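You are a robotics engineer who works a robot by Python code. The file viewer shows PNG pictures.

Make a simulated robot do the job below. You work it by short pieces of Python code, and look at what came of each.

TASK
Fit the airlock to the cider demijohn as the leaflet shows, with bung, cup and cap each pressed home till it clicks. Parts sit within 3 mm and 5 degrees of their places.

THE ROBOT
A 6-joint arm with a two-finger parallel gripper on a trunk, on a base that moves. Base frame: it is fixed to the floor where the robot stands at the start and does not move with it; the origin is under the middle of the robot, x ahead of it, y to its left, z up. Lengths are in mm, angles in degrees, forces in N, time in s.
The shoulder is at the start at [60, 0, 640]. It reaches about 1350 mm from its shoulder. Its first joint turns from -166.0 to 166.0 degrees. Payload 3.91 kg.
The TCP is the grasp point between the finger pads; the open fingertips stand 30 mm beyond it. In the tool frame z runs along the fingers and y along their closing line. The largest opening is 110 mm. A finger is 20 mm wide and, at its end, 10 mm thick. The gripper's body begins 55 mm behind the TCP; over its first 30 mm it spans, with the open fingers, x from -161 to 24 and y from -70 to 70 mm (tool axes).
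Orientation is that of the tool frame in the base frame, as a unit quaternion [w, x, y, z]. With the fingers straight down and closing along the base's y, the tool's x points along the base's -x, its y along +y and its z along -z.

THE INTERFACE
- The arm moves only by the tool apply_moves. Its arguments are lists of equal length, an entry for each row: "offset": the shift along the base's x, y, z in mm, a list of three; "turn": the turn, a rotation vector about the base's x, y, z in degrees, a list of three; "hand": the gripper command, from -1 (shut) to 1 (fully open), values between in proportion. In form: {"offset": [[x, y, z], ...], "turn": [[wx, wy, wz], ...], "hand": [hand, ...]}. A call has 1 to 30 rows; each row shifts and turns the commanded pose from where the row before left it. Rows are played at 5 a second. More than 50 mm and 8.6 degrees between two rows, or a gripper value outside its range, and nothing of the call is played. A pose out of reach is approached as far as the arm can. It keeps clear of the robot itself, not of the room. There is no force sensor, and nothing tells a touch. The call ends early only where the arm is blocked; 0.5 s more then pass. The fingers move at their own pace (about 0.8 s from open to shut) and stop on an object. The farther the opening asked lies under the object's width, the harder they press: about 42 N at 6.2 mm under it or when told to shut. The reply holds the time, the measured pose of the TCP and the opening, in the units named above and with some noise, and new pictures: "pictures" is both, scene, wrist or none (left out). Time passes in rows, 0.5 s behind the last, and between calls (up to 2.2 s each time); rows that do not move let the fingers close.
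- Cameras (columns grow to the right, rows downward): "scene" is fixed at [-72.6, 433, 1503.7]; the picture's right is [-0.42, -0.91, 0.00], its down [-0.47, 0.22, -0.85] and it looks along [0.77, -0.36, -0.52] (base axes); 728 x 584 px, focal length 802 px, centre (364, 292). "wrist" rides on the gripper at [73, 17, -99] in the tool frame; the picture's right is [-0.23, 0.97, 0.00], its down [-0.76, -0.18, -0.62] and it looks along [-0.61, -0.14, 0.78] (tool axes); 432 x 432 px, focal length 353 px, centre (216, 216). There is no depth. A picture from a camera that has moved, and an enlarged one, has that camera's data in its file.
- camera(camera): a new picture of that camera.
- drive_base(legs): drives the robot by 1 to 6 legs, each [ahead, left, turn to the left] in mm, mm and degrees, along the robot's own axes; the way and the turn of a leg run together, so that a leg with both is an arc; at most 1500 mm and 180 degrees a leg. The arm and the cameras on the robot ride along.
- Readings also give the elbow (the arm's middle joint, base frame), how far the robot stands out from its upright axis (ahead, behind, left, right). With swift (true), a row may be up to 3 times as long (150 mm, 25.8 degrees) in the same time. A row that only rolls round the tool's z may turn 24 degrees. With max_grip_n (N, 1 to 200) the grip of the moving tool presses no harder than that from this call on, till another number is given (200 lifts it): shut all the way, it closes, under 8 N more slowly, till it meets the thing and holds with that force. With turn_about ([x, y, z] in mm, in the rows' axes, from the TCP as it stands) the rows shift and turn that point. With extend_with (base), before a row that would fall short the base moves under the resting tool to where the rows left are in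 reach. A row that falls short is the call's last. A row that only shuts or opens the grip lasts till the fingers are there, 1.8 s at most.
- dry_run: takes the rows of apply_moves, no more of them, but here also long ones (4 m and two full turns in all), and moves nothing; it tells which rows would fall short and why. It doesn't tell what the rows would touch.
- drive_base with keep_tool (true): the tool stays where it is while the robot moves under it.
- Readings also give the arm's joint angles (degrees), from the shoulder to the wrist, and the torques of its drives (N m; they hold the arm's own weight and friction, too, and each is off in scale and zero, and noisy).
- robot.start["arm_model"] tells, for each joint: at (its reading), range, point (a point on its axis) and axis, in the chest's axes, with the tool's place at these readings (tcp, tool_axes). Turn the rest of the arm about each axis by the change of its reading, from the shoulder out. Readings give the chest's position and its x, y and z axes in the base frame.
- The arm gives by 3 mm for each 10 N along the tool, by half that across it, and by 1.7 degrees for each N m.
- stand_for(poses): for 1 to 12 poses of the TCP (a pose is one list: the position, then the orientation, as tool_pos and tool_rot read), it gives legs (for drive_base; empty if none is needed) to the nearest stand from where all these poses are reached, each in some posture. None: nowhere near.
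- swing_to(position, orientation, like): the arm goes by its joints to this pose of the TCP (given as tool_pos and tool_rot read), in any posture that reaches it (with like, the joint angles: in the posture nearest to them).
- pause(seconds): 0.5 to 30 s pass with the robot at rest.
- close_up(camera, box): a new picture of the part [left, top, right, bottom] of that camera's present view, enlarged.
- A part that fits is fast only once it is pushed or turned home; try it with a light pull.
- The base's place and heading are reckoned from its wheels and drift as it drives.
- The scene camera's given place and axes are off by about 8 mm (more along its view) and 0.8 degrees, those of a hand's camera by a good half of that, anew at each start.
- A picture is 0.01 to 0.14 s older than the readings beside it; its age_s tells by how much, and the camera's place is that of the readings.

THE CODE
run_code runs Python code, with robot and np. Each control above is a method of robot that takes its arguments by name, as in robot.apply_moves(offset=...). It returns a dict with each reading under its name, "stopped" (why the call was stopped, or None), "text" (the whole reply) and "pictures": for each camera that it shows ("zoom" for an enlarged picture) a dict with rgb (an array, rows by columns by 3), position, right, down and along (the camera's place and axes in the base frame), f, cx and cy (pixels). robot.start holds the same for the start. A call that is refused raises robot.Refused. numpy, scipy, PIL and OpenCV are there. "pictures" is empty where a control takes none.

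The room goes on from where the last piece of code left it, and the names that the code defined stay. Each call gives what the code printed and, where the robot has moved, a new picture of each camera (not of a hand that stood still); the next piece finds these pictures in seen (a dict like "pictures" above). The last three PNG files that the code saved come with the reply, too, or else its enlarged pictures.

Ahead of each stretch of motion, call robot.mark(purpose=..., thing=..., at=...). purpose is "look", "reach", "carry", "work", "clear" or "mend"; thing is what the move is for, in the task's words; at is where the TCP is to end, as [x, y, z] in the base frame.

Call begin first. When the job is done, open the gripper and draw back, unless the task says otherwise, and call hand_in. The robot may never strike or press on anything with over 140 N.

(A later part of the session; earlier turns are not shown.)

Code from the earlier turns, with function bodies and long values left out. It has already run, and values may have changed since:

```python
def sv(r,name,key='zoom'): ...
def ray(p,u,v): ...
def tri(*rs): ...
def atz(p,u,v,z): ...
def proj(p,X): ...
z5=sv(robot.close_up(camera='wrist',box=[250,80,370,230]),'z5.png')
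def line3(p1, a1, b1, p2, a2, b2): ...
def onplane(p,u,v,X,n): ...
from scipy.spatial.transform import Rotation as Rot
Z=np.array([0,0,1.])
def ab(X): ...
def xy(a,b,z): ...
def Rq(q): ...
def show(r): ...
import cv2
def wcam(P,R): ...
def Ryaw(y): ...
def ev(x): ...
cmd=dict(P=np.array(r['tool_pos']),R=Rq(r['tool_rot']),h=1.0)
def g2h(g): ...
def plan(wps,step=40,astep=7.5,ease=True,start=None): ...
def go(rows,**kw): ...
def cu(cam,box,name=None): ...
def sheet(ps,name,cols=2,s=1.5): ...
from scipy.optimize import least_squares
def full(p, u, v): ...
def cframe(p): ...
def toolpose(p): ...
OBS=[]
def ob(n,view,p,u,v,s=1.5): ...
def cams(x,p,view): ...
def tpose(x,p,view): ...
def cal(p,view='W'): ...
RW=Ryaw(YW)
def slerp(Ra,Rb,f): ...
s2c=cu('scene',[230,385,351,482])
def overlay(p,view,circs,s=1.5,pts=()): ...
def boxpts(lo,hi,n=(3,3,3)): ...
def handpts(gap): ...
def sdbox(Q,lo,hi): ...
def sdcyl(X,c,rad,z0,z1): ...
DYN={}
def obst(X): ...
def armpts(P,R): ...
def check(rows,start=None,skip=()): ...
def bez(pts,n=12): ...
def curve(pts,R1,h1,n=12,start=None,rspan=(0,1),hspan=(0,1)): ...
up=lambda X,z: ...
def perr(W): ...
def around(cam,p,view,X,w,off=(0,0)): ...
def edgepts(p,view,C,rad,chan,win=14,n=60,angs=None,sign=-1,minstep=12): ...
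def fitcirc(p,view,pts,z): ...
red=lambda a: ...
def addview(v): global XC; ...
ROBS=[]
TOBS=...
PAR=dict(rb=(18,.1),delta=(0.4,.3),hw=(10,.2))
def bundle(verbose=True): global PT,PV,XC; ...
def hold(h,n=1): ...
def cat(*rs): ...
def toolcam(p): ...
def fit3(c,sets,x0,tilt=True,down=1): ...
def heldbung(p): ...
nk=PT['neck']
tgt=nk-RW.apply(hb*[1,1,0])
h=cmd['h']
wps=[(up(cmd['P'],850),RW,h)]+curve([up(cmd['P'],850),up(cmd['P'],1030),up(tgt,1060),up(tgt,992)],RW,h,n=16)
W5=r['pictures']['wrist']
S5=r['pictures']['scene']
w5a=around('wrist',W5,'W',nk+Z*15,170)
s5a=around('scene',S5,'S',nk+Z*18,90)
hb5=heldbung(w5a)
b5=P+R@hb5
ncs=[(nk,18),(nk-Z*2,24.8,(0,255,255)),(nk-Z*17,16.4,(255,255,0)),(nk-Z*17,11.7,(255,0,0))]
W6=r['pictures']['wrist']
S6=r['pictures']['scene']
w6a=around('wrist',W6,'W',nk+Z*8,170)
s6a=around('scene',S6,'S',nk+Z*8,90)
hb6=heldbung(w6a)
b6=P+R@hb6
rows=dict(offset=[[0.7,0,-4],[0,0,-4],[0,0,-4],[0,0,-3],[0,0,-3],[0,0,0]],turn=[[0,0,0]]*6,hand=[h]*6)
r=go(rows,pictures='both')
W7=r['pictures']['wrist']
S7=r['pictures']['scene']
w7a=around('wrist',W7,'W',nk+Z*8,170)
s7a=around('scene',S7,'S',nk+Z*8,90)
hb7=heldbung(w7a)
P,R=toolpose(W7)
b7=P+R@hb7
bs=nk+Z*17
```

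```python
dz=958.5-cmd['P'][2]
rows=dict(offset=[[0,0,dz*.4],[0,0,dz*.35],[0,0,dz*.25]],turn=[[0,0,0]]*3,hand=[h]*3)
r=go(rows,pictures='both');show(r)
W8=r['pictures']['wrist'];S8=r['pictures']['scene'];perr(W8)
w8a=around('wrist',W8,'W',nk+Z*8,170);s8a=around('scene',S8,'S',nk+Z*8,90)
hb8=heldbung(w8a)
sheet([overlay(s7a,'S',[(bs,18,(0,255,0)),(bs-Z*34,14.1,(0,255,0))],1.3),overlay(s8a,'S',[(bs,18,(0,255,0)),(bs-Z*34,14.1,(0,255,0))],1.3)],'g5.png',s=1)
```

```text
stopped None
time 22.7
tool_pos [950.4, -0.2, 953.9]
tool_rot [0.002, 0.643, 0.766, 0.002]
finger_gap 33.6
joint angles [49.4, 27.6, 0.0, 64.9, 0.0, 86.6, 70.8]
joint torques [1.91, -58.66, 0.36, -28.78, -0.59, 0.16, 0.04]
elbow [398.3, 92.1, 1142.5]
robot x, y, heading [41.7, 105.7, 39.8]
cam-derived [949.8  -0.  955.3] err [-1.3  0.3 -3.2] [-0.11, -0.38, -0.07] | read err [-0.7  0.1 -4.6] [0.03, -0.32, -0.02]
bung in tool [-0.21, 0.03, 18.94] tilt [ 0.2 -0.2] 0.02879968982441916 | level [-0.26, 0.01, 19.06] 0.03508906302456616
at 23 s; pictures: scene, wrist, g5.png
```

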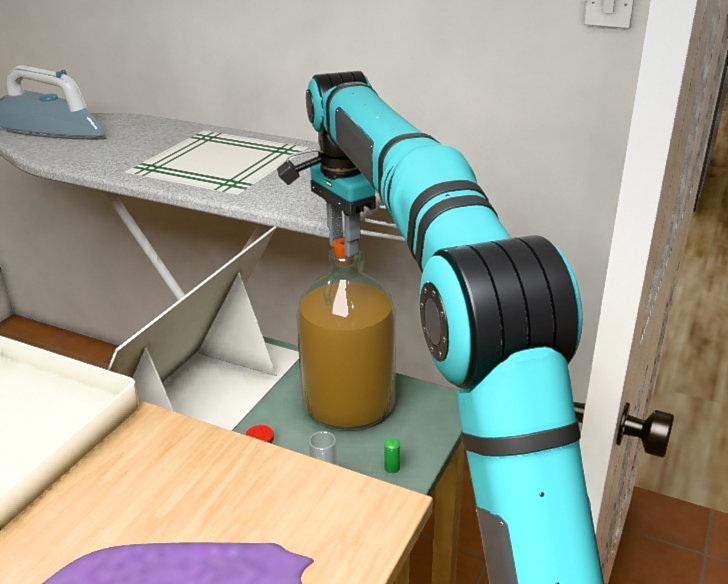

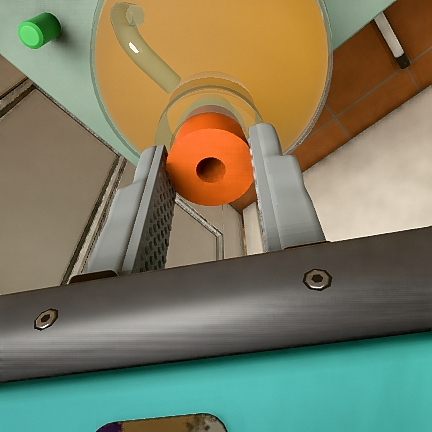

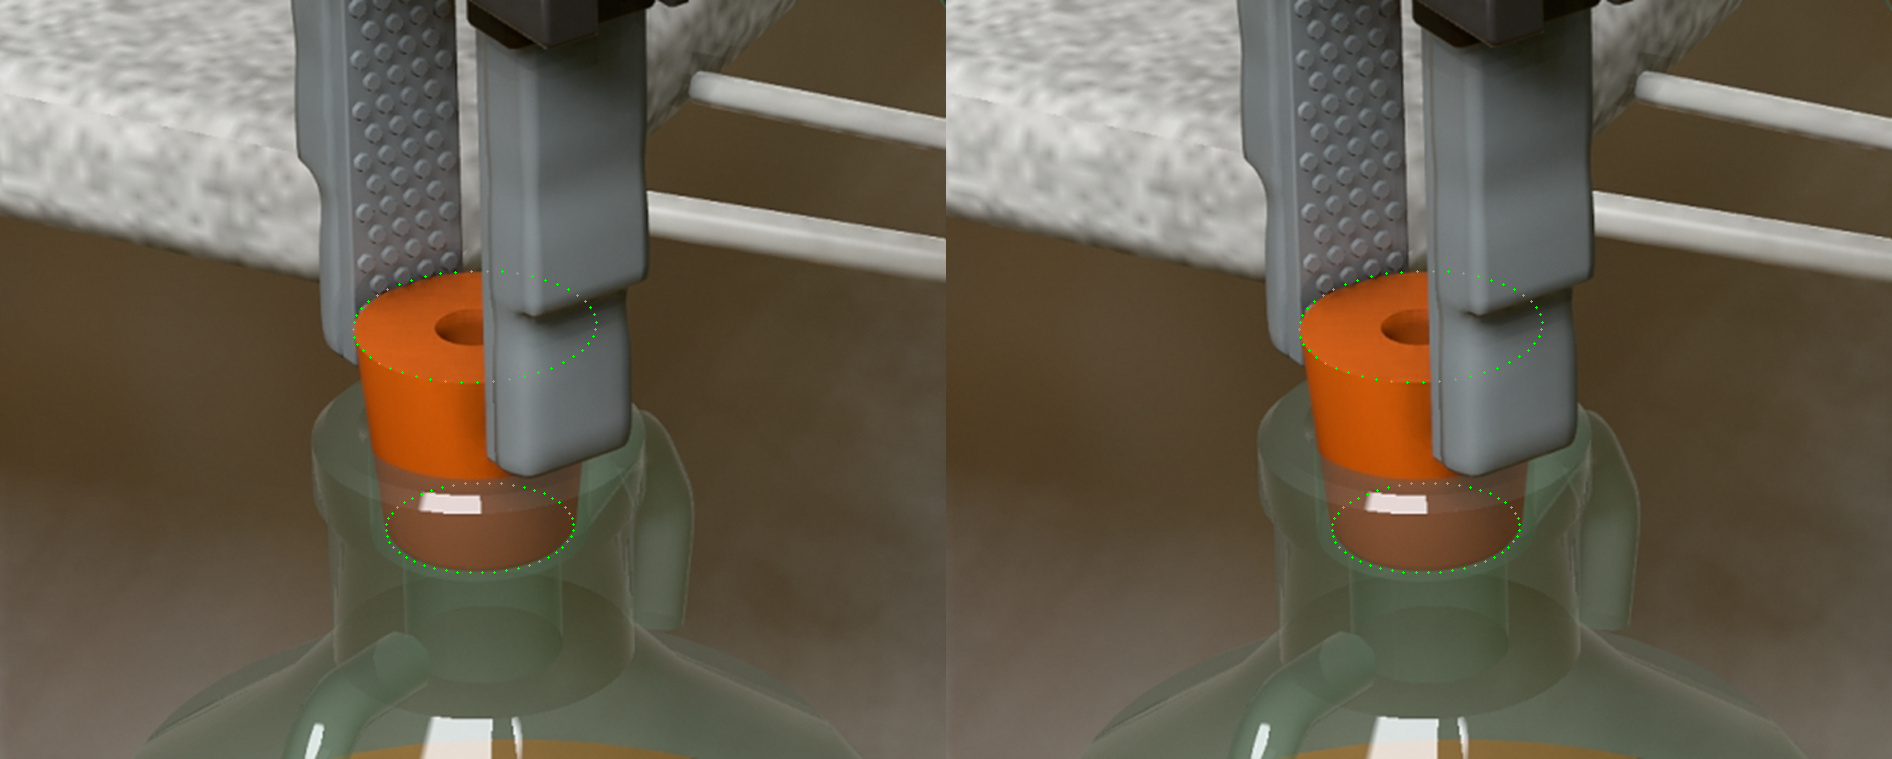

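View /workdir/runs/start0/g5.png

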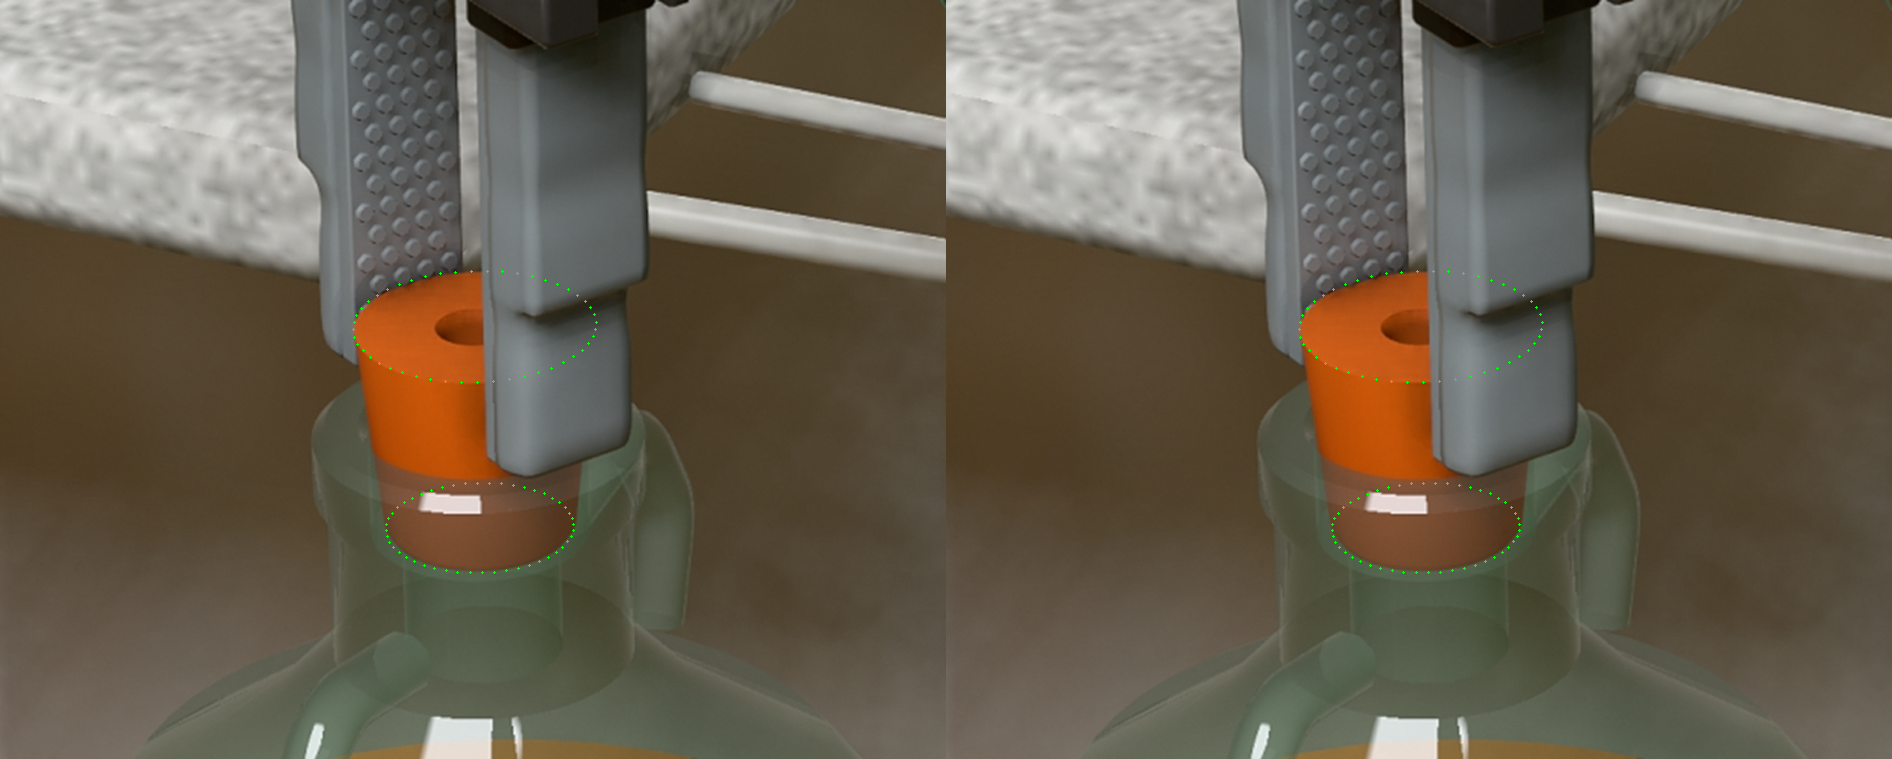

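```python
BUNG=np.array([950.55,-0.15,935.3]);DYN['bung']=(BUNG,18,900,936)
ct=PT['cuptop'];h2=g2h(66)
st=dict(P=up(cmd['P'],955.5),R=RW,h=h2)
rel=dict(offset=[[0,0,955.5-cmd['P'][2]],[0,0,0]],turn=[[0,0,0]]*2,hand=[g2h(50),h2])
wps=curve([st['P'],up(st['P'],1050),up(ct,1030),up(ct,850)],RW,h2,n=16,start=st)+[(up(ct,790),RW,h2)]
rows2=plan(wps,step=36,start=st);check(rows2,start=st,skip=('bung',))
for w in wps[:8]: print(w[0],np.linalg.norm((w[0]-nk)[:2]).round(),(w[0][2]-30).round())
s2=dict(P=up(ct,790),R=RW,h=h2);check(plan([(up(ct,721),RW,h2)],start=s2),start=s2,skip=('cup',))
```

```text
13 rows; reach 1024 [((15.7, 0), ('fing', 'jar')), ((26.7, 12), ('box', 'jar')), ((32.6, 12), ('fing', 'cup')), ((60.5, 0), ('elbow', 'door')), ((61.5, 12), ('cam', 'counter')), ((74.1, 12), ('body', 'counter')), ((83.4, 0), ('upper', 'door'))]
[949.    1.  971.9] 2.0 942.0
[943.    5.  985.5] 9.0 955.0
[933.7  11.1 996.3] 20.0 966.0
[ 921.6   19.  1004.2] 35.0 974.0
[ 907.3   28.3 1009.2] 52.0 979.0
[ 891.3   38.8 1011.1] 71.0 981.0
[ 874.2   49.9 1010. ] 91.0 980.0
[ 856.6   61.5 1005.7] 112.0 976.0
2 rows; reach 754 [((26.7, 0), ('box', 'jar')), ((31.2, 1), ('cam', 'counter')), ((41.0, 1), ('fing', 'block')), ((70.5, 1), ('body', 'counter')), ((81.4, 1), ('wrist', 'counter')), ((85.7, 0), ('fing', 'counter')), ((87.0, 0), ('body', 'jar'))]
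at 23 s; pictures: none, as the robot has not moved
```

```python
RC=Ryaw(-90)
wps=curve([st['P'],up(st['P'],1050),up(ct,1030),up(ct,850)],RC,h2,n=16,start=st,rspan=(.15,.8))+[(up(ct,786),RC,h2)]
rows2=plan(wps,step=36,start=st);check(rows2,start=st,skip=('bung',))
robot.mark(purpose='clear',thing='bung',at=[float(x) for x in wps[1][0]])
n1=2
first=cat(rel,{k:v[:n1] for k,v in rows2.items()});rest={k:v[n1:] for k,v in rows2.items()}
r=go(rel);print(r['finger_gap'])
robot.mark(purpose='reach',thing='cup',at=[float(ct[0]),float(ct[1]),721.0])
r=go(rows2,pictures='both');show(r)
W9=r['pictures']['wrist'];S9=r['pictures']['scene'];perr(W9)
w9a=around('wrist',W9,'W',ct-Z*35,150);s9a=around('scene',S9,'S',ct+Z*18,121);s9b=around('scene',S9,'S',BUNG,90)
ccs=[(ct,19.5),(ct,16.5),(ct-Z*62,19.5,(0,255,255))]
sheet([overlay(w9a,'W',ccs,2),overlay(s9a,'S',ccs,1.5)],'g9.png',s=1)
```

```text
13 rows; reach 1024 [((15.7, 0), ('fing', 'jar')), ((28.9, 12), ('fing', 'cup')), ((51.4, 12), ('box', 'jar')), ((60.5, 0), ('elbow', 'door')), ((64.2, 12), ('cam', 'counter')), ((67.6, 12), ('body', 'counter')), ((80.0, 11), ('fing', 'counter'))]
65.6
stopped None
time 26.7
tool_pos [761.0, 123.8, 786.8]
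tool_rot [0.002, 0.707, 0.708, -0.001]
finger_gap 65.6
joint angles [41.4, 11.6, 0.0, 106.4, -0.3, 61.7, 88.7]
joint torques [1.75, -32.67, -0.05, -20.2, -0.62, -0.02, 0.04]
elbow [251.3, 134.5, 1214.6]
robot x, y, heading [41.8, 105.7, 39.8]
cam-derived [761.6 125.3 786.7] err [-0.5  2.1  0.7] [-0.23, -0.13, -0.11] | read err [-1.1  0.5  0.8] [-0.24, -0.08, 0.08]
at 27 s; pictures: scene, wrist
```

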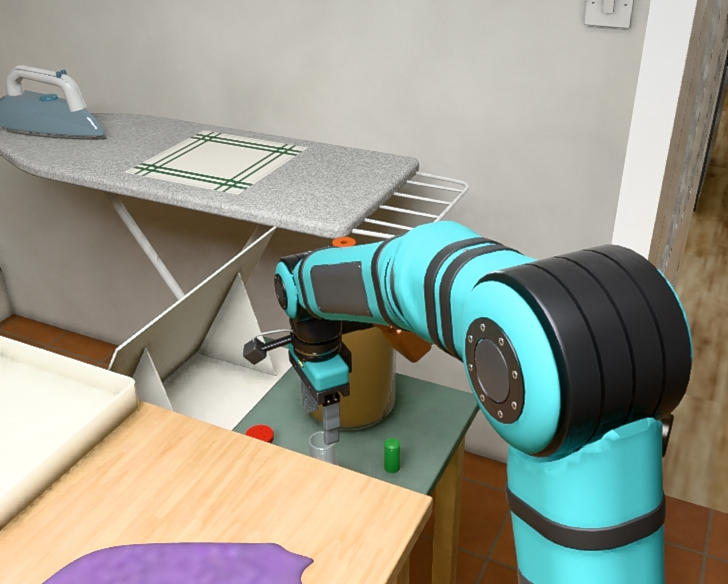

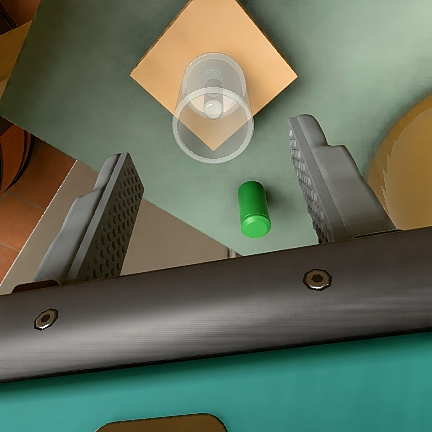

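View /workdir/runs/start0/g9.png

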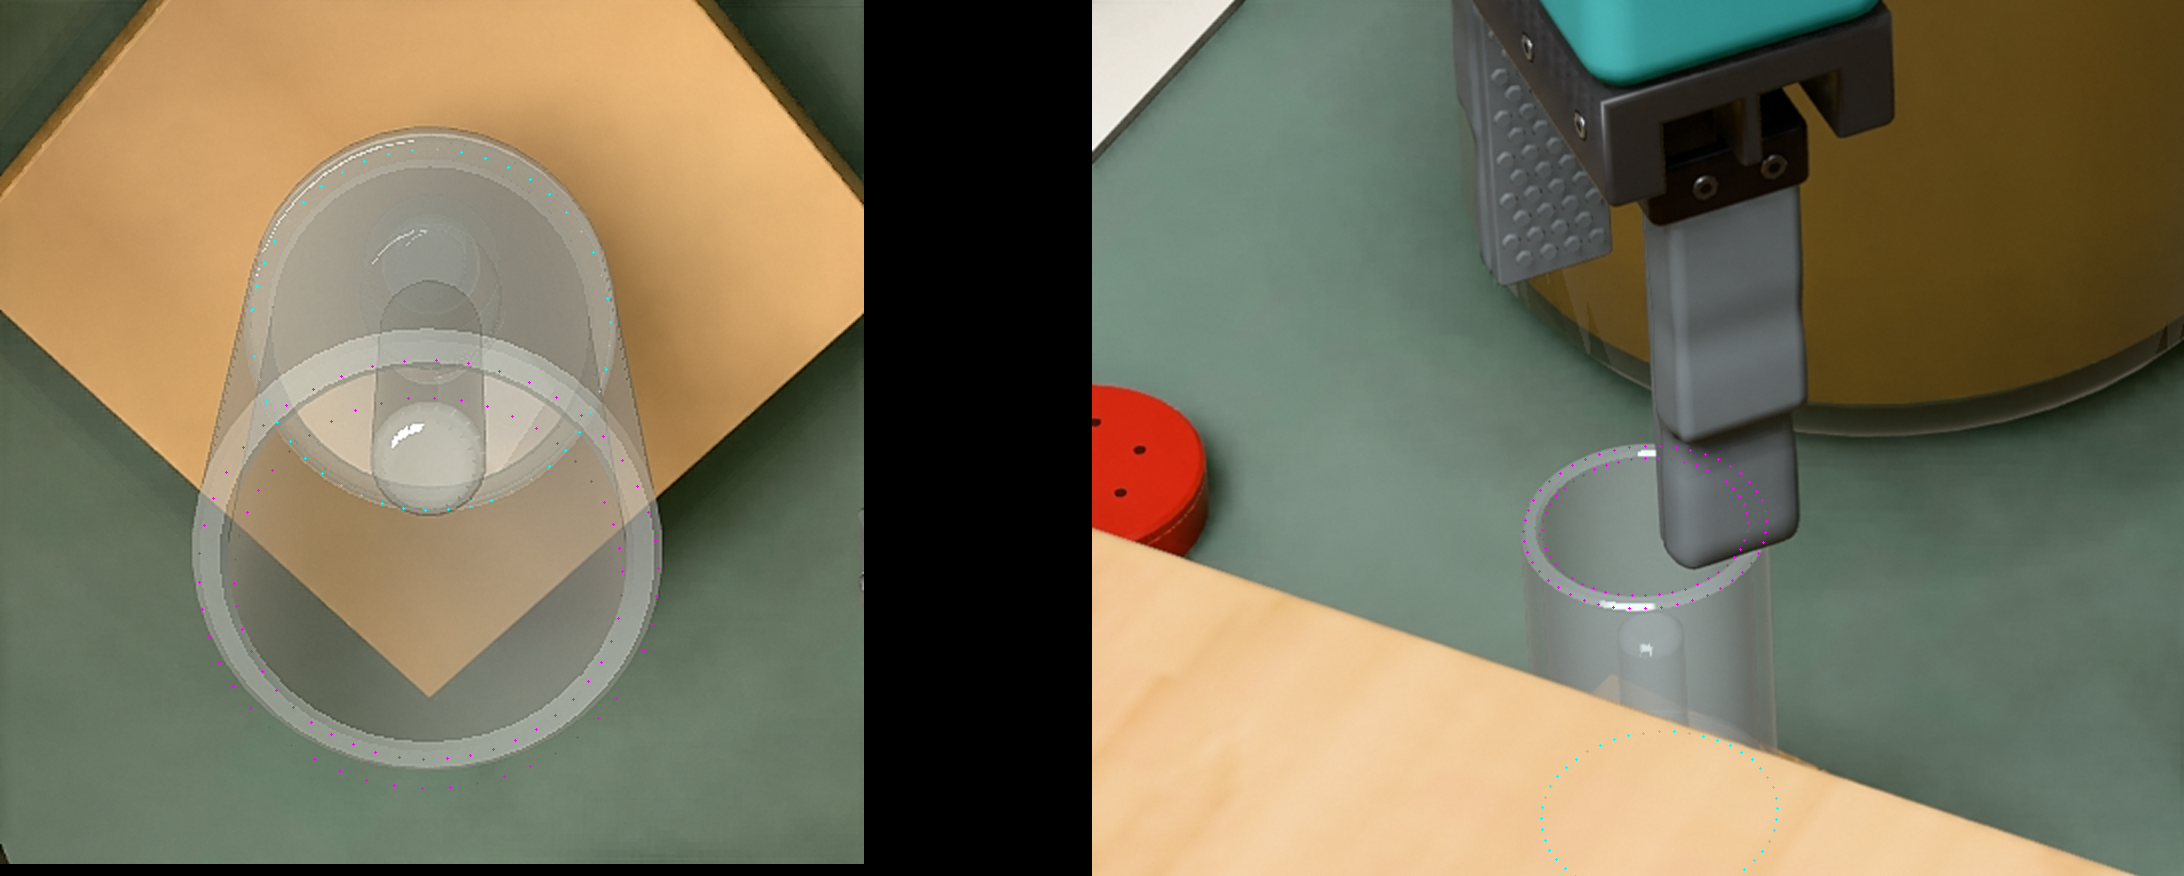

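```python
addview('W9')
w9g=around('wrist',W9,'W',PT['greentop']-Z*15,80);w9r=cu('wrist',[250,40,322,112]);w9l=cu('wrist',[105,40,177,112])
blue=lambda a:a[...,2]
def addcirc(name,view,p,C,rad,chan,win,key,dz=0,angs=None,sign=-1,minstep=8,show_=None):
    pts=edgepts(p,view,C,rad,chan,win,angs=angs,sign=sign,minstep=minstep);x,e=fitcirc(p,view,pts,C[2]);c=cal(p,view);C2=np.r_[x[:2],C[2]]
    print(name,view,len(pts),x.round(2).tolist(),round(e,3))
    ROBS.append((name,view,p,np.array([proj(c,C2+x[2]*np.array([np.cos(t),np.sin(t),0])) for t in np.arange(6)*np.pi/3]),key,dz))
    return C2,x[2]
C9=atz(cal(w9a,'W9'),427/2,552/2,ct[2])
PAR['rco']=(20,.3);PAR['rci']=(17.2,.3)
OBS[:]=[o for o in OBS if o[0]!='cuptop'];ob('cuptop','S',s2c,694/1.25,(1146-730)/1.25,4);ob('cuptop','W0',z5,208,233,4)
a1=addcirc('cuptop','W9',w9a,C9,20,blue,6,'rco');a2=addcirc('cuptop','W9',w9a,C9,17.2,blue,6,'rci',sign=1)
a3=addcirc('cuptop','S',s2c,ct,20,blue,4,'rco');a4=addcirc('cuptop','W0',z5,ct,20,blue,3,'rco')
sheet([overlay(w9a,'W9',[a1,a2],1.5),overlay(s2c,'S',[a3],1.1),overlay(z5,'W0',[a4],1.5),cv2.resize(w9g['rgb'],None,fx=1.5,fy=1.5),cv2.resize(w9r['rgb'],None,fx=1.5,fy=1.5),cv2.resize(w9l['rgb'],None,fx=1.5,fy=1.5)],'g9.png',cols=3,s=1)
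```

```text
cuptop W9 44 [762.51, 125.67, 19.77] 0.074
cuptop W9 48 [762.41, 125.72, 17.1] 0.082
cuptop S 58 [762.33, 123.36, 19.88] 0.089
cuptop W0 60 [762.44, 122.87, 19.76] 0.08
at 27 s; pictures: none, as the robot has not moved
```

View /workdir/runs/start0/g9.png

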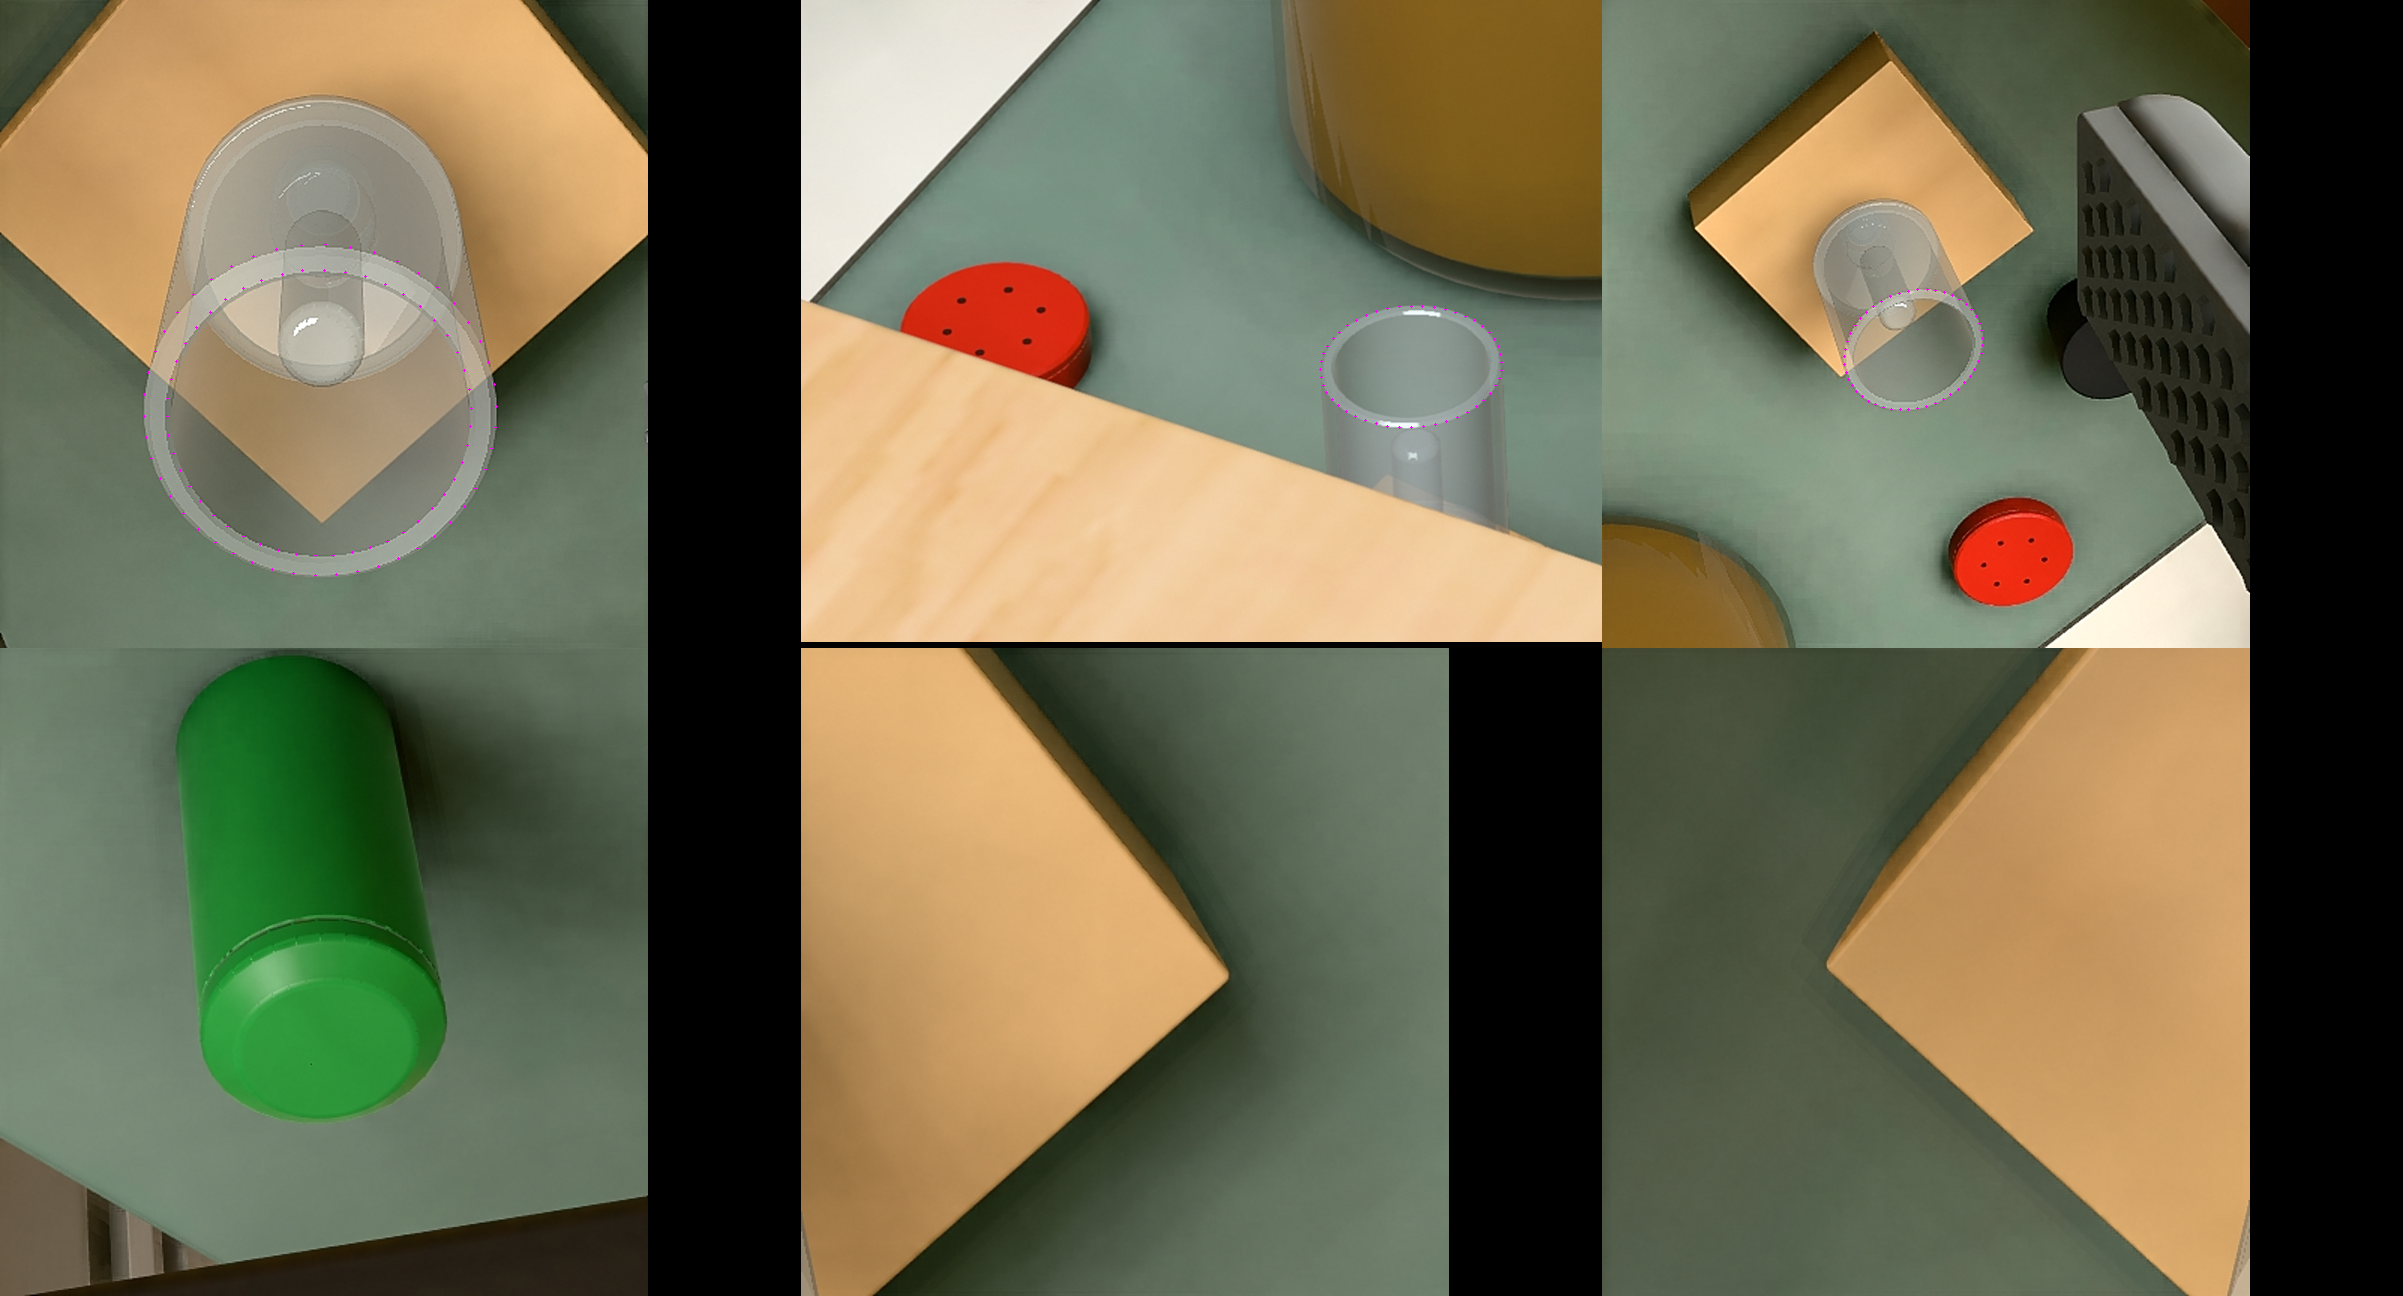

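```python
ob('blk++','W9',w9r,(1231-801)/1.5,(976-648)/1.5,3);ob('blk+-','W9',w9a,429/2,698/2,2);ob('greentop','W9',w9g,326/1.5,(1047-648)/1.5,3)
ob('blk--','W9',w9l,(1825-1602)/1.5,(965-648)/1.5,3);ob('blk--','W0',z5,(1891-1602)/1.5,61/1.5,1.5)
TOBS+=[(np.array([9.8,33.7,30.]),'W9',W9,s9a,(1503-1092)/1.5,285/1.5,.4),(np.array([-9.8,33.7,30.]),'W9',W9,s9a,(1611-1092)/1.5,251/1.5,.4)]
bundle(False)
P,R=tpose(XC,W9,'W9');ct=PT['cuptop'];print('tool',P,'cmd',cmd['P'],'cup - tool',ct-P,'read',r['tool_pos'])
print('block centre',(PT['blk++']+PT['blk--'])/2)
# cup's lower outer edge in the hand camera
for zz in (58,60,62,64,66):
    pts=edgepts(w9a,'W9',ct-Z*63,19.8,blue,9,angs=np.arange(10,171,4),minstep=3,sign=0)
    c=cal(w9a,'W9');X=np.array([atz(c,u,v,ct[2]-zz) for u,v in pts])[:,:2]
    s=least_squares(lambda x:np.linalg.norm(X-x[:2],axis=1)-19.85,ct[:2],loss='cauchy',f_scale=.1);print(zz,len(pts),(s.x-ct[:2]).round(2).tolist(),np.median(abs(s.fun)))
print('tube top',tri(ray(cal(w9a,'W9'),429/2,458/2),ray(cal(s2c,'S'),699/1.25,(1240-730)/1.25),ray(cal(z5,'W0'),197,210)))
```

```text
wrist [-1.7  1.8 -4.8] [0.13, 0.17, -0.23] scene [-1.3  8.5  4.8] [0.23, -0.98, -0.22] drift [ 0.4  1.6 -0.1] cost 28.016442238965748 {'rb': 17.98, 'delta': 0.84, 'hw': 9.73, 'rco': 19.91, 'rci': 17.23}
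W0 [0.  0.2 0.6] [0.02, -0.02, -0.02]
W1 [-0.7  0.5 -1. ] [0.04, 0.04, -0.02]
W2 [ 0.4  0.2 -1. ] [0.04, -0.05, -0.01]
W3 [-0.1  0.1  0.9] [0.0, -0.02, 0.0]
W9 [ 0.4 -1.4  0.3] [0.01, 0.01, 0.03]
blk++ [817.3 110.5 646.8] ab [442.8 695.7 646.8] sd [0.7 0.7 1.1]
blk++b [817.3 110.3 619.3] ab [442.9 695.6 619.3] sd [0.7 0.7 1.6]
blk+- [749.8  68.8 646.8] ab [431.1 617.2 646.8] sd [0.7 0.8 1.1]
blk-- [708.1 136.6 647.2] ab [352.4 629.1 647.2] sd [0.8 0.8 1.4]
bungtop [811.2 -75.  653.3] ab [580.5 571.4 653.3] sd [0.7 0.7 0.9]
captop [928.8 171.3 630.5] ab [468.2 820.1 630.5] sd [2.1 0.9 2.1]
cuptop [762.7 123.7 728.3] ab [397.5 662.5 728.3] sd [0.6 0.7 0.7]
greentop [770.5   5.1 672.5] ab [493.1 592.  672.5] sd [0.7 0.7 0.9]
leafL [888.8 367.7 882.5] ab [292.4 916.3 882.5] sd [0.9 0.8 1.1]
leafR [1154.7   42.2  882.5] ab [712.5 909.4 882.5] sd [1.1 1.6 1.1]
neck [950.3  -0.2 918.4] ab [613.1 725.9 918.4] sd [1.3 1.2 1.3]
tabc [ 865.1 -221.   618.6] ab [726.9 518.4 618.6] sd [1.3 1.6 1.7]
tool [762. 124. 787.] cmd [762.1 123.3 786. ] cup - tool [  0.7  -0.3 -58.7] read [761.0, 123.8, 786.8]
block centre [762.7 123.5 647. ]
58 41 [0.15, 0.07] 0.04117670783352878
60 41 [0.03, -0.37] 0.05651874948889457
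62 41 [-0.07, -0.83] 0.08193594810481741
64 41 [-0.22, -1.28] 0.09945820189171428
66 41 [-0.44, -1.73] 0.12269895450931756
tube top (array([762.9, 123.4, 704.6]), [0.2, 0.5, 0.6])
at 27 s; pictures: none, as the robot has not moved
```

```python
cmd['P']=P.copy();cmd['R']=Rot.from_rotvec(np.radians([-.2,-.1,0]))*cmd['R']
rows=cat(plan([(up(ct,745),RC,g2h(58)),(up(ct,720.5),RC,g2h(52))],step=20),hold(g2h(52)),hold(g2h(32)))
r=go(rows,pictures='both');show(r)
W10=r['pictures']['wrist'];S10=r['pictures']['scene'];perr(W10)
w10a=around('wrist',W10,'W',ct-Z*35,230)
def heldcup(p,zt=-7.5):
    P,R=toolpose(p);C=P+R@np.array([0,0,zt])
    pts=edgepts(p,'W',C,19.9,blue,5,angs=np.r_[45:136:3,225:316:3],minstep=4,sign=0);pin=edgepts(p,'W',C,17.2,blue,5,angs=np.r_[45:136:3,225:316:3],minstep=4,sign=0)
    lo=edgepts(p,'W',C-Z*58,19.9,blue,5,angs=np.arange(15,166,3),minstep=3,sign=0)
    x,t,e=fit3(toolcam(p),[(pts,19.91,0),(pin,17.23,0),(lo,19.85,58)],[0,0,zt]);print('cup in tool',x.round(2).tolist(),'tilt',t.round(2).tolist(),e,len(pts),len(pin),len(lo))
    return x,t
hc,tcup=heldcup(w10a)
P,R=toolpose(W10);C=P+R@hc
sheet([overlay(w10a,'W',[(C,19.9),(C,17.2),(C-Z*58,19.85,(0,255,255))],2.4)],'g9.png',cols=1,s=1)
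```

```text
stopped None
time 29.0
tool_pos [759.9, 123.5, 719.1]
tool_rot [0.0, 0.706, 0.708, 0.002]
finger_gap 38.7
joint angles [41.6, 14.4, 0.0, 110.5, 0.0, 54.8, 88.4]
joint torques [1.23, -33.5, 0.32, -19.09, -0.56, 0.07, 0.02]
elbow [279.7, 135.2, 1203.3]
robot x, y, heading [41.8, 105.7, 39.8]
cam-derived [760.6 122.5 719.4] err [-2.1 -1.1 -1.1] [-0.07, -0.14, 0.11] | read err [-2.8 -0.2 -1.4] [0.16, -0.16, 0.16]
cup in tool [1.13, -0.07, -9.79] tilt [0.46, 0.6] 0.0720454776527184 62 62 51
at 29 s; pictures: scene, wrist, g9.png
```

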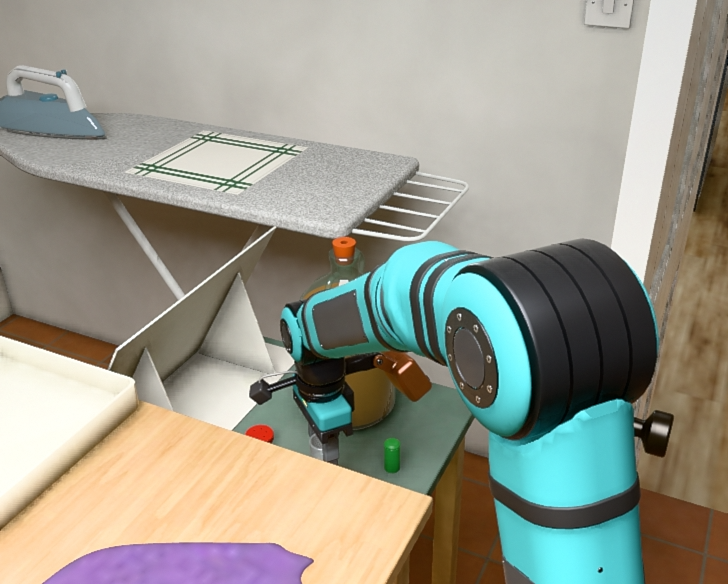

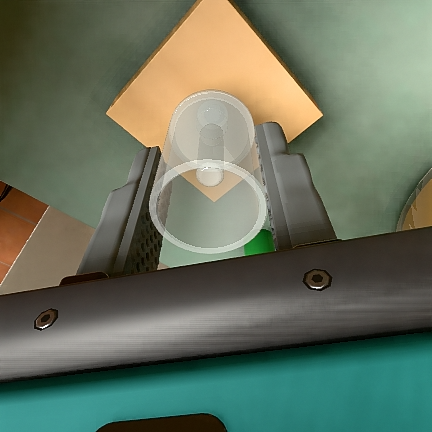

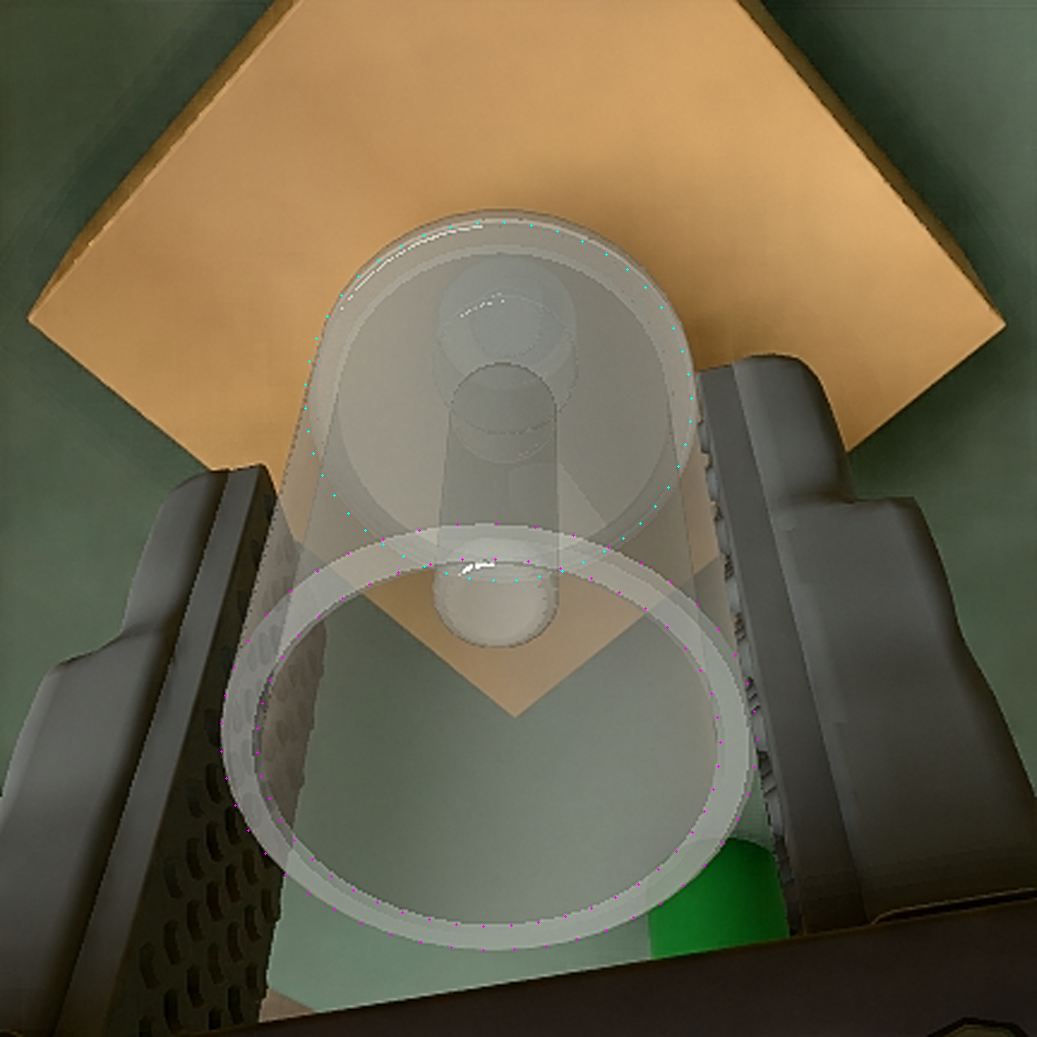

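View /workdir/runs/start0/g9.png

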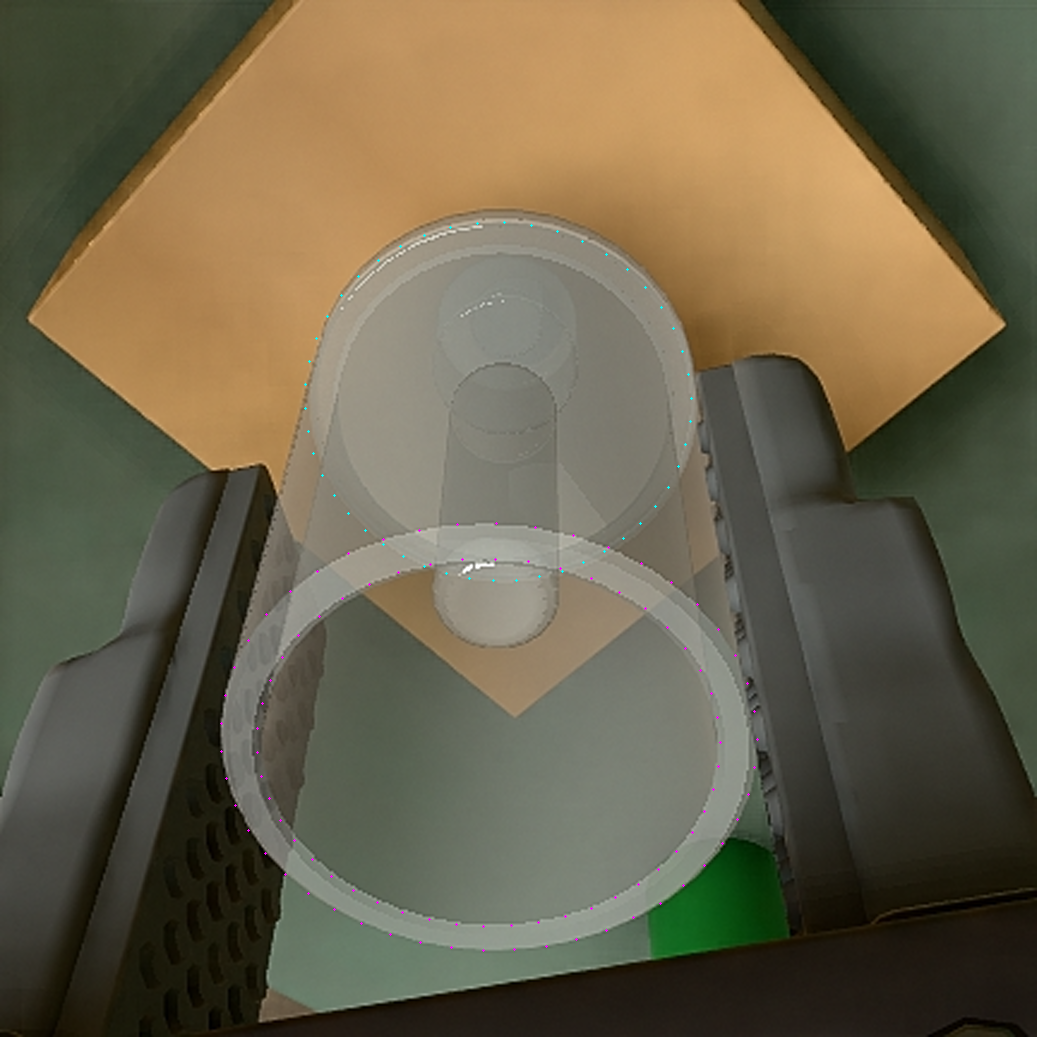

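```python
h=cmd['h'];DYN.pop('cup')
robot.mark(purpose='carry',thing='cup',at=[950.5,-1.0,1007.0])
rows=dict(offset=[[0.8,0,4],[0.2,0,8],[0,0,13],[0,0,20],[0,0,25]],turn=[[0,0,0]]*5,hand=[h]*5)
r=go(rows,pictures='both');show(r)
W11=r['pictures']['wrist'];S11=r['pictures']['scene'];perr(W11)
P,R=toolpose(W11);C=P+R@hc
w11a=around('wrist',W11,'W',C-Z*35,230);hc,tcup=heldcup(w11a,-9.8)
w11b=around('wrist',W11,'W',C-Z*85,80)
s11=around('scene',S11,'S',C-Z*50,140)
sheet([cv2.resize(w11b['rgb'],None,fx=2,fy=2,interpolation=cv2.INTER_CUBIC),overlay(s11,'S',[(C,19.9),(C-Z*58,19.85,(0,255,255))],1.5)],'g11.png',s=1)
```

```text
stopped None
time 30.7
tool_pos [760.7, 124.7, 791.6]
tool_rot [0.001, 0.706, 0.708, 0.002]
finger_gap 38.7
joint angles [41.5, 11.4, 0.0, 106.1, 0.0, 62.1, 88.4]
joint torques [2.31, -32.85, 0.69, -21.17, -0.59, 0.08, 0.09]
elbow [250.4, 137.8, 1210.4]
robot x, y, heading [41.8, 105.7, 39.8]
cam-derived [762.2 123.5 792.5] err [-1.5 -0.2  2. ] [-0.1, -0.25, 0.13] | read err [-3.   1.   1.1] [0.08, -0.24, 0.16]
cup in tool [0.56, -0.02, -9.22] tilt [0.4, 0.07] 0.07560365917327694 51 62 51
at 31 s; pictures: scene, wrist
```

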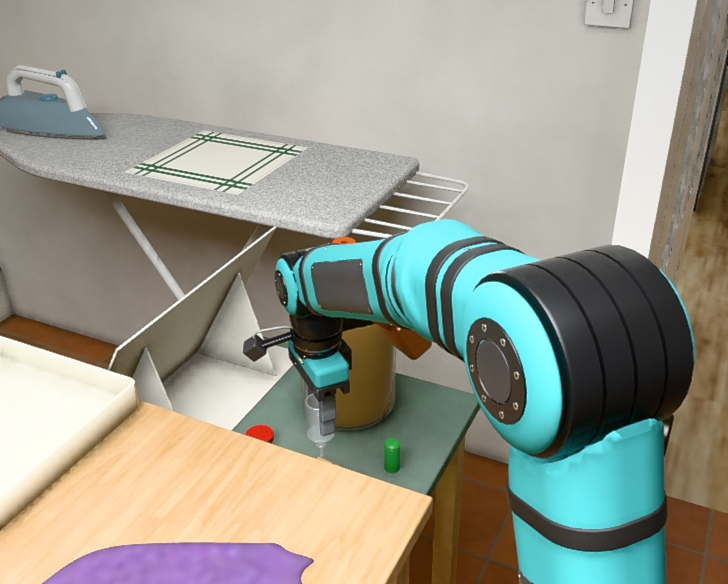

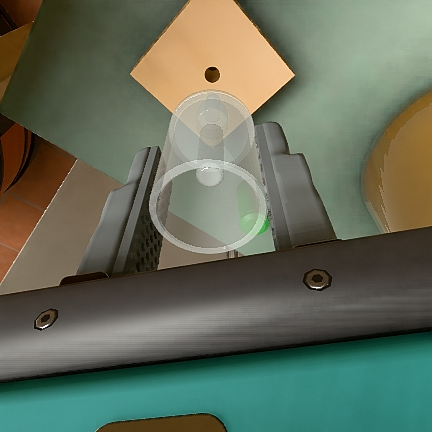

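View /workdir/runs/start0/g11.png

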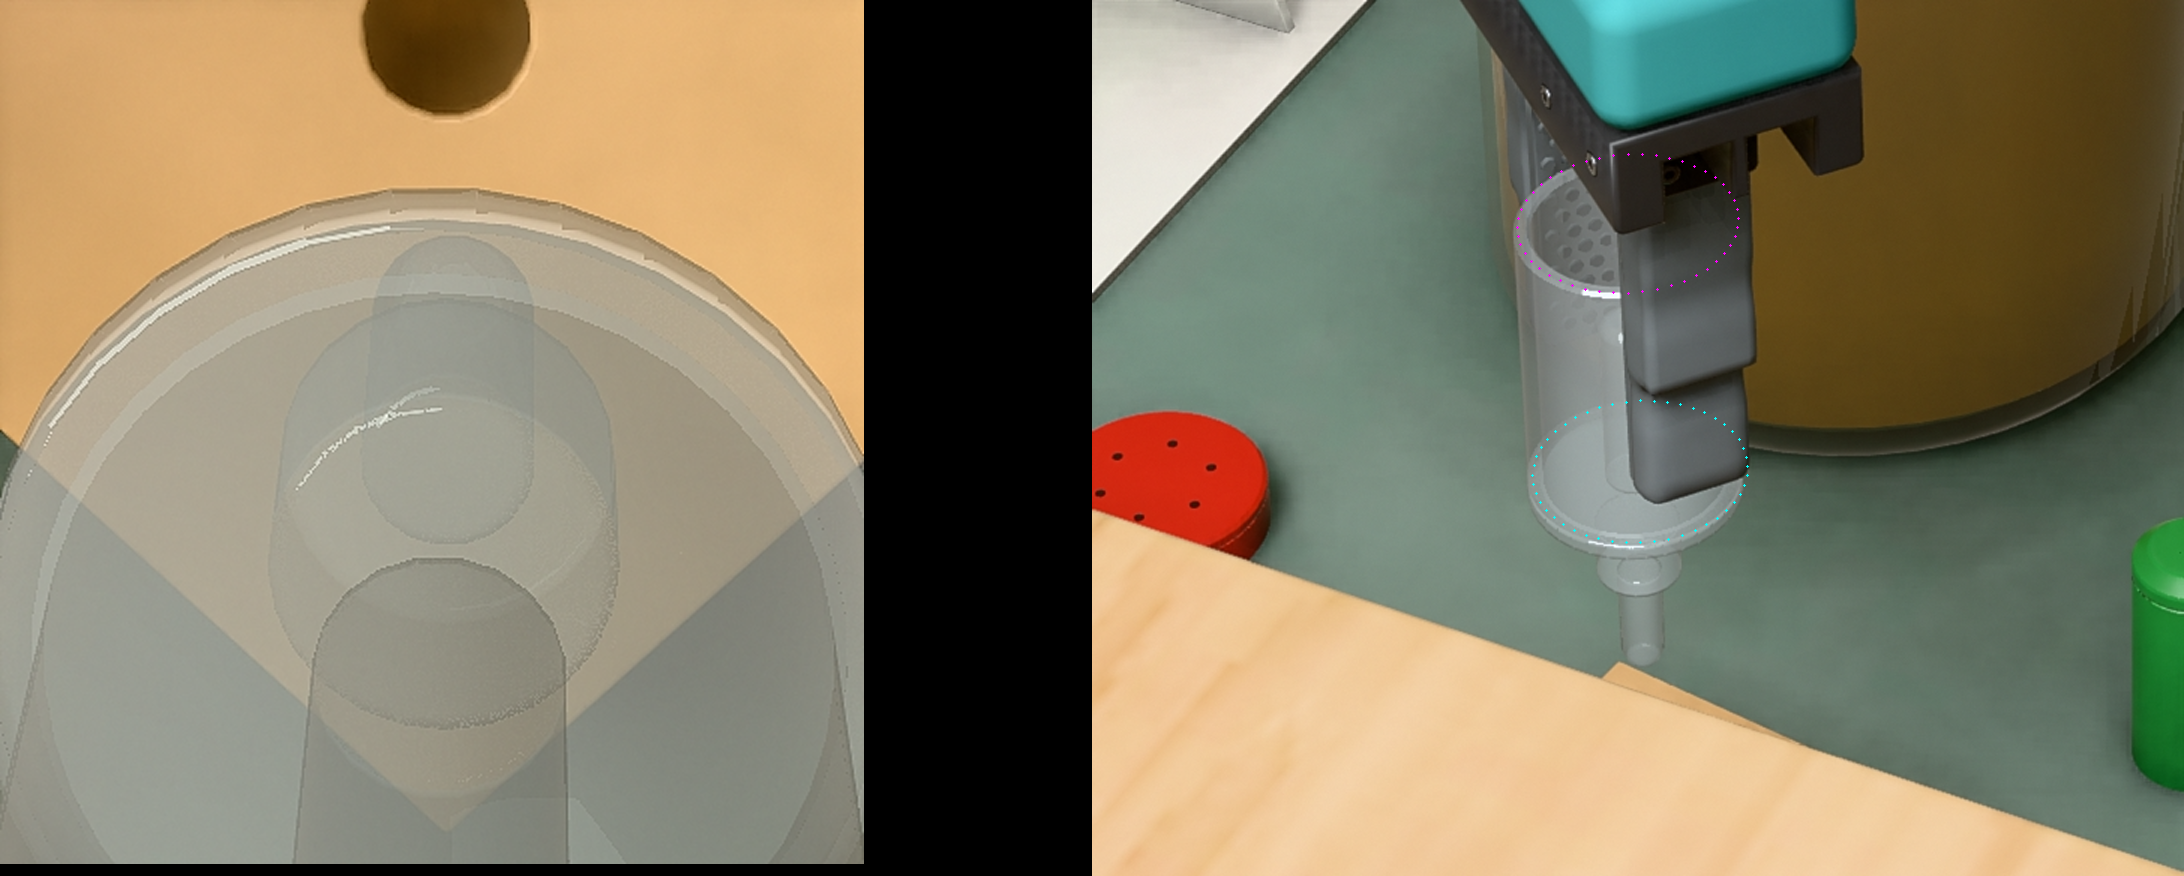

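```python
cS11=cal(s11,'S');ax=C.copy()
def zon(c,u,v,X):  # height at which the ray passes the vertical through X
    o,d=ray(c,u,v);t=((X-o)[:2]@d[:2])/(d[:2]@d[:2]);return o+d*t
pt_,ps_,pp_=[zon(cS11,(u-1092)/1.5,v/1.5,C) for u,v in ((1625.5,227),(1640,571),(1643,654))]
print(pt_,ps_-pt_,pp_-pt_)
tipT=hc+np.array([np.radians(tcup[0])*101,np.radians(tcup[1])*101,101]);print('tip in tool',tipT)
tgt=BUNG-RC.apply(tipT*[1,1,0]);print(tgt)
cmd['P']=np.array([761.3,124.0,791.8])
wps=curve([cmd['P'],up(cmd['P'],1080),up(tgt,1150),up(tgt,1044)],RC,h,n=20)
for w in wps[6:]: print(w[0],np.linalg.norm((w[0]-nk)[:2]).round(),(w[0][2]-92).round())
rows=cat(plan(wps,step=36),dict(offset=[[0,0,-8]],turn=[[0,0,0]],hand=[h]));check(rows)
```

```text
[762.3 125.1 801.4] [  0.2   0.5 -81.3] [   0.2    0.7 -101.8]
tip in tool [ 1.3  0.1 91.8]
[950.4  -1.4 935.3]
[ 814.6   88.7 1016. ] 163.0 924.0
[ 827.9   79.9 1035.6] 147.0 944.0
[ 841.7   70.7 1052.2] 130.0 960.0
[ 855.9   61.3 1065.7] 113.0 974.0
[ 870.    51.9 1076.3] 96.0 984.0
[ 883.9   42.7 1084. ] 79.0 992.0
[ 897.2   33.9 1088.8] 63.0 997.0
[ 909.6   25.7 1090.7] 49.0 999.0
[ 920.9   18.2 1089.8] 35.0 998.0
[ 930.8   11.6 1086.1] 23.0 994.0
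[ 939.     6.2 1079.7] 13.0 988.0
[ 945.2    2.1 1070.5] 6.0 978.0
[ 949.1   -0.5 1058.6] 1.0 967.0
[ 950.4   -1.4 1044. ] 1.0 952.0
15 rows; reach 1073 [((52.8, 0), ('box', 'jar')), ((54.4, 12), ('elbow', 'door')), ((70.0, 14), ('fing', 'bung')), ((72.4, 0), ('body', 'counter')), ((75.5, 0), ('cam', 'counter')), ((78.2, 12), ('upper', 'door')), ((82.6, 14), ('fore', 'door'))]
at 31 s; pictures: none, as the robot has not moved
```

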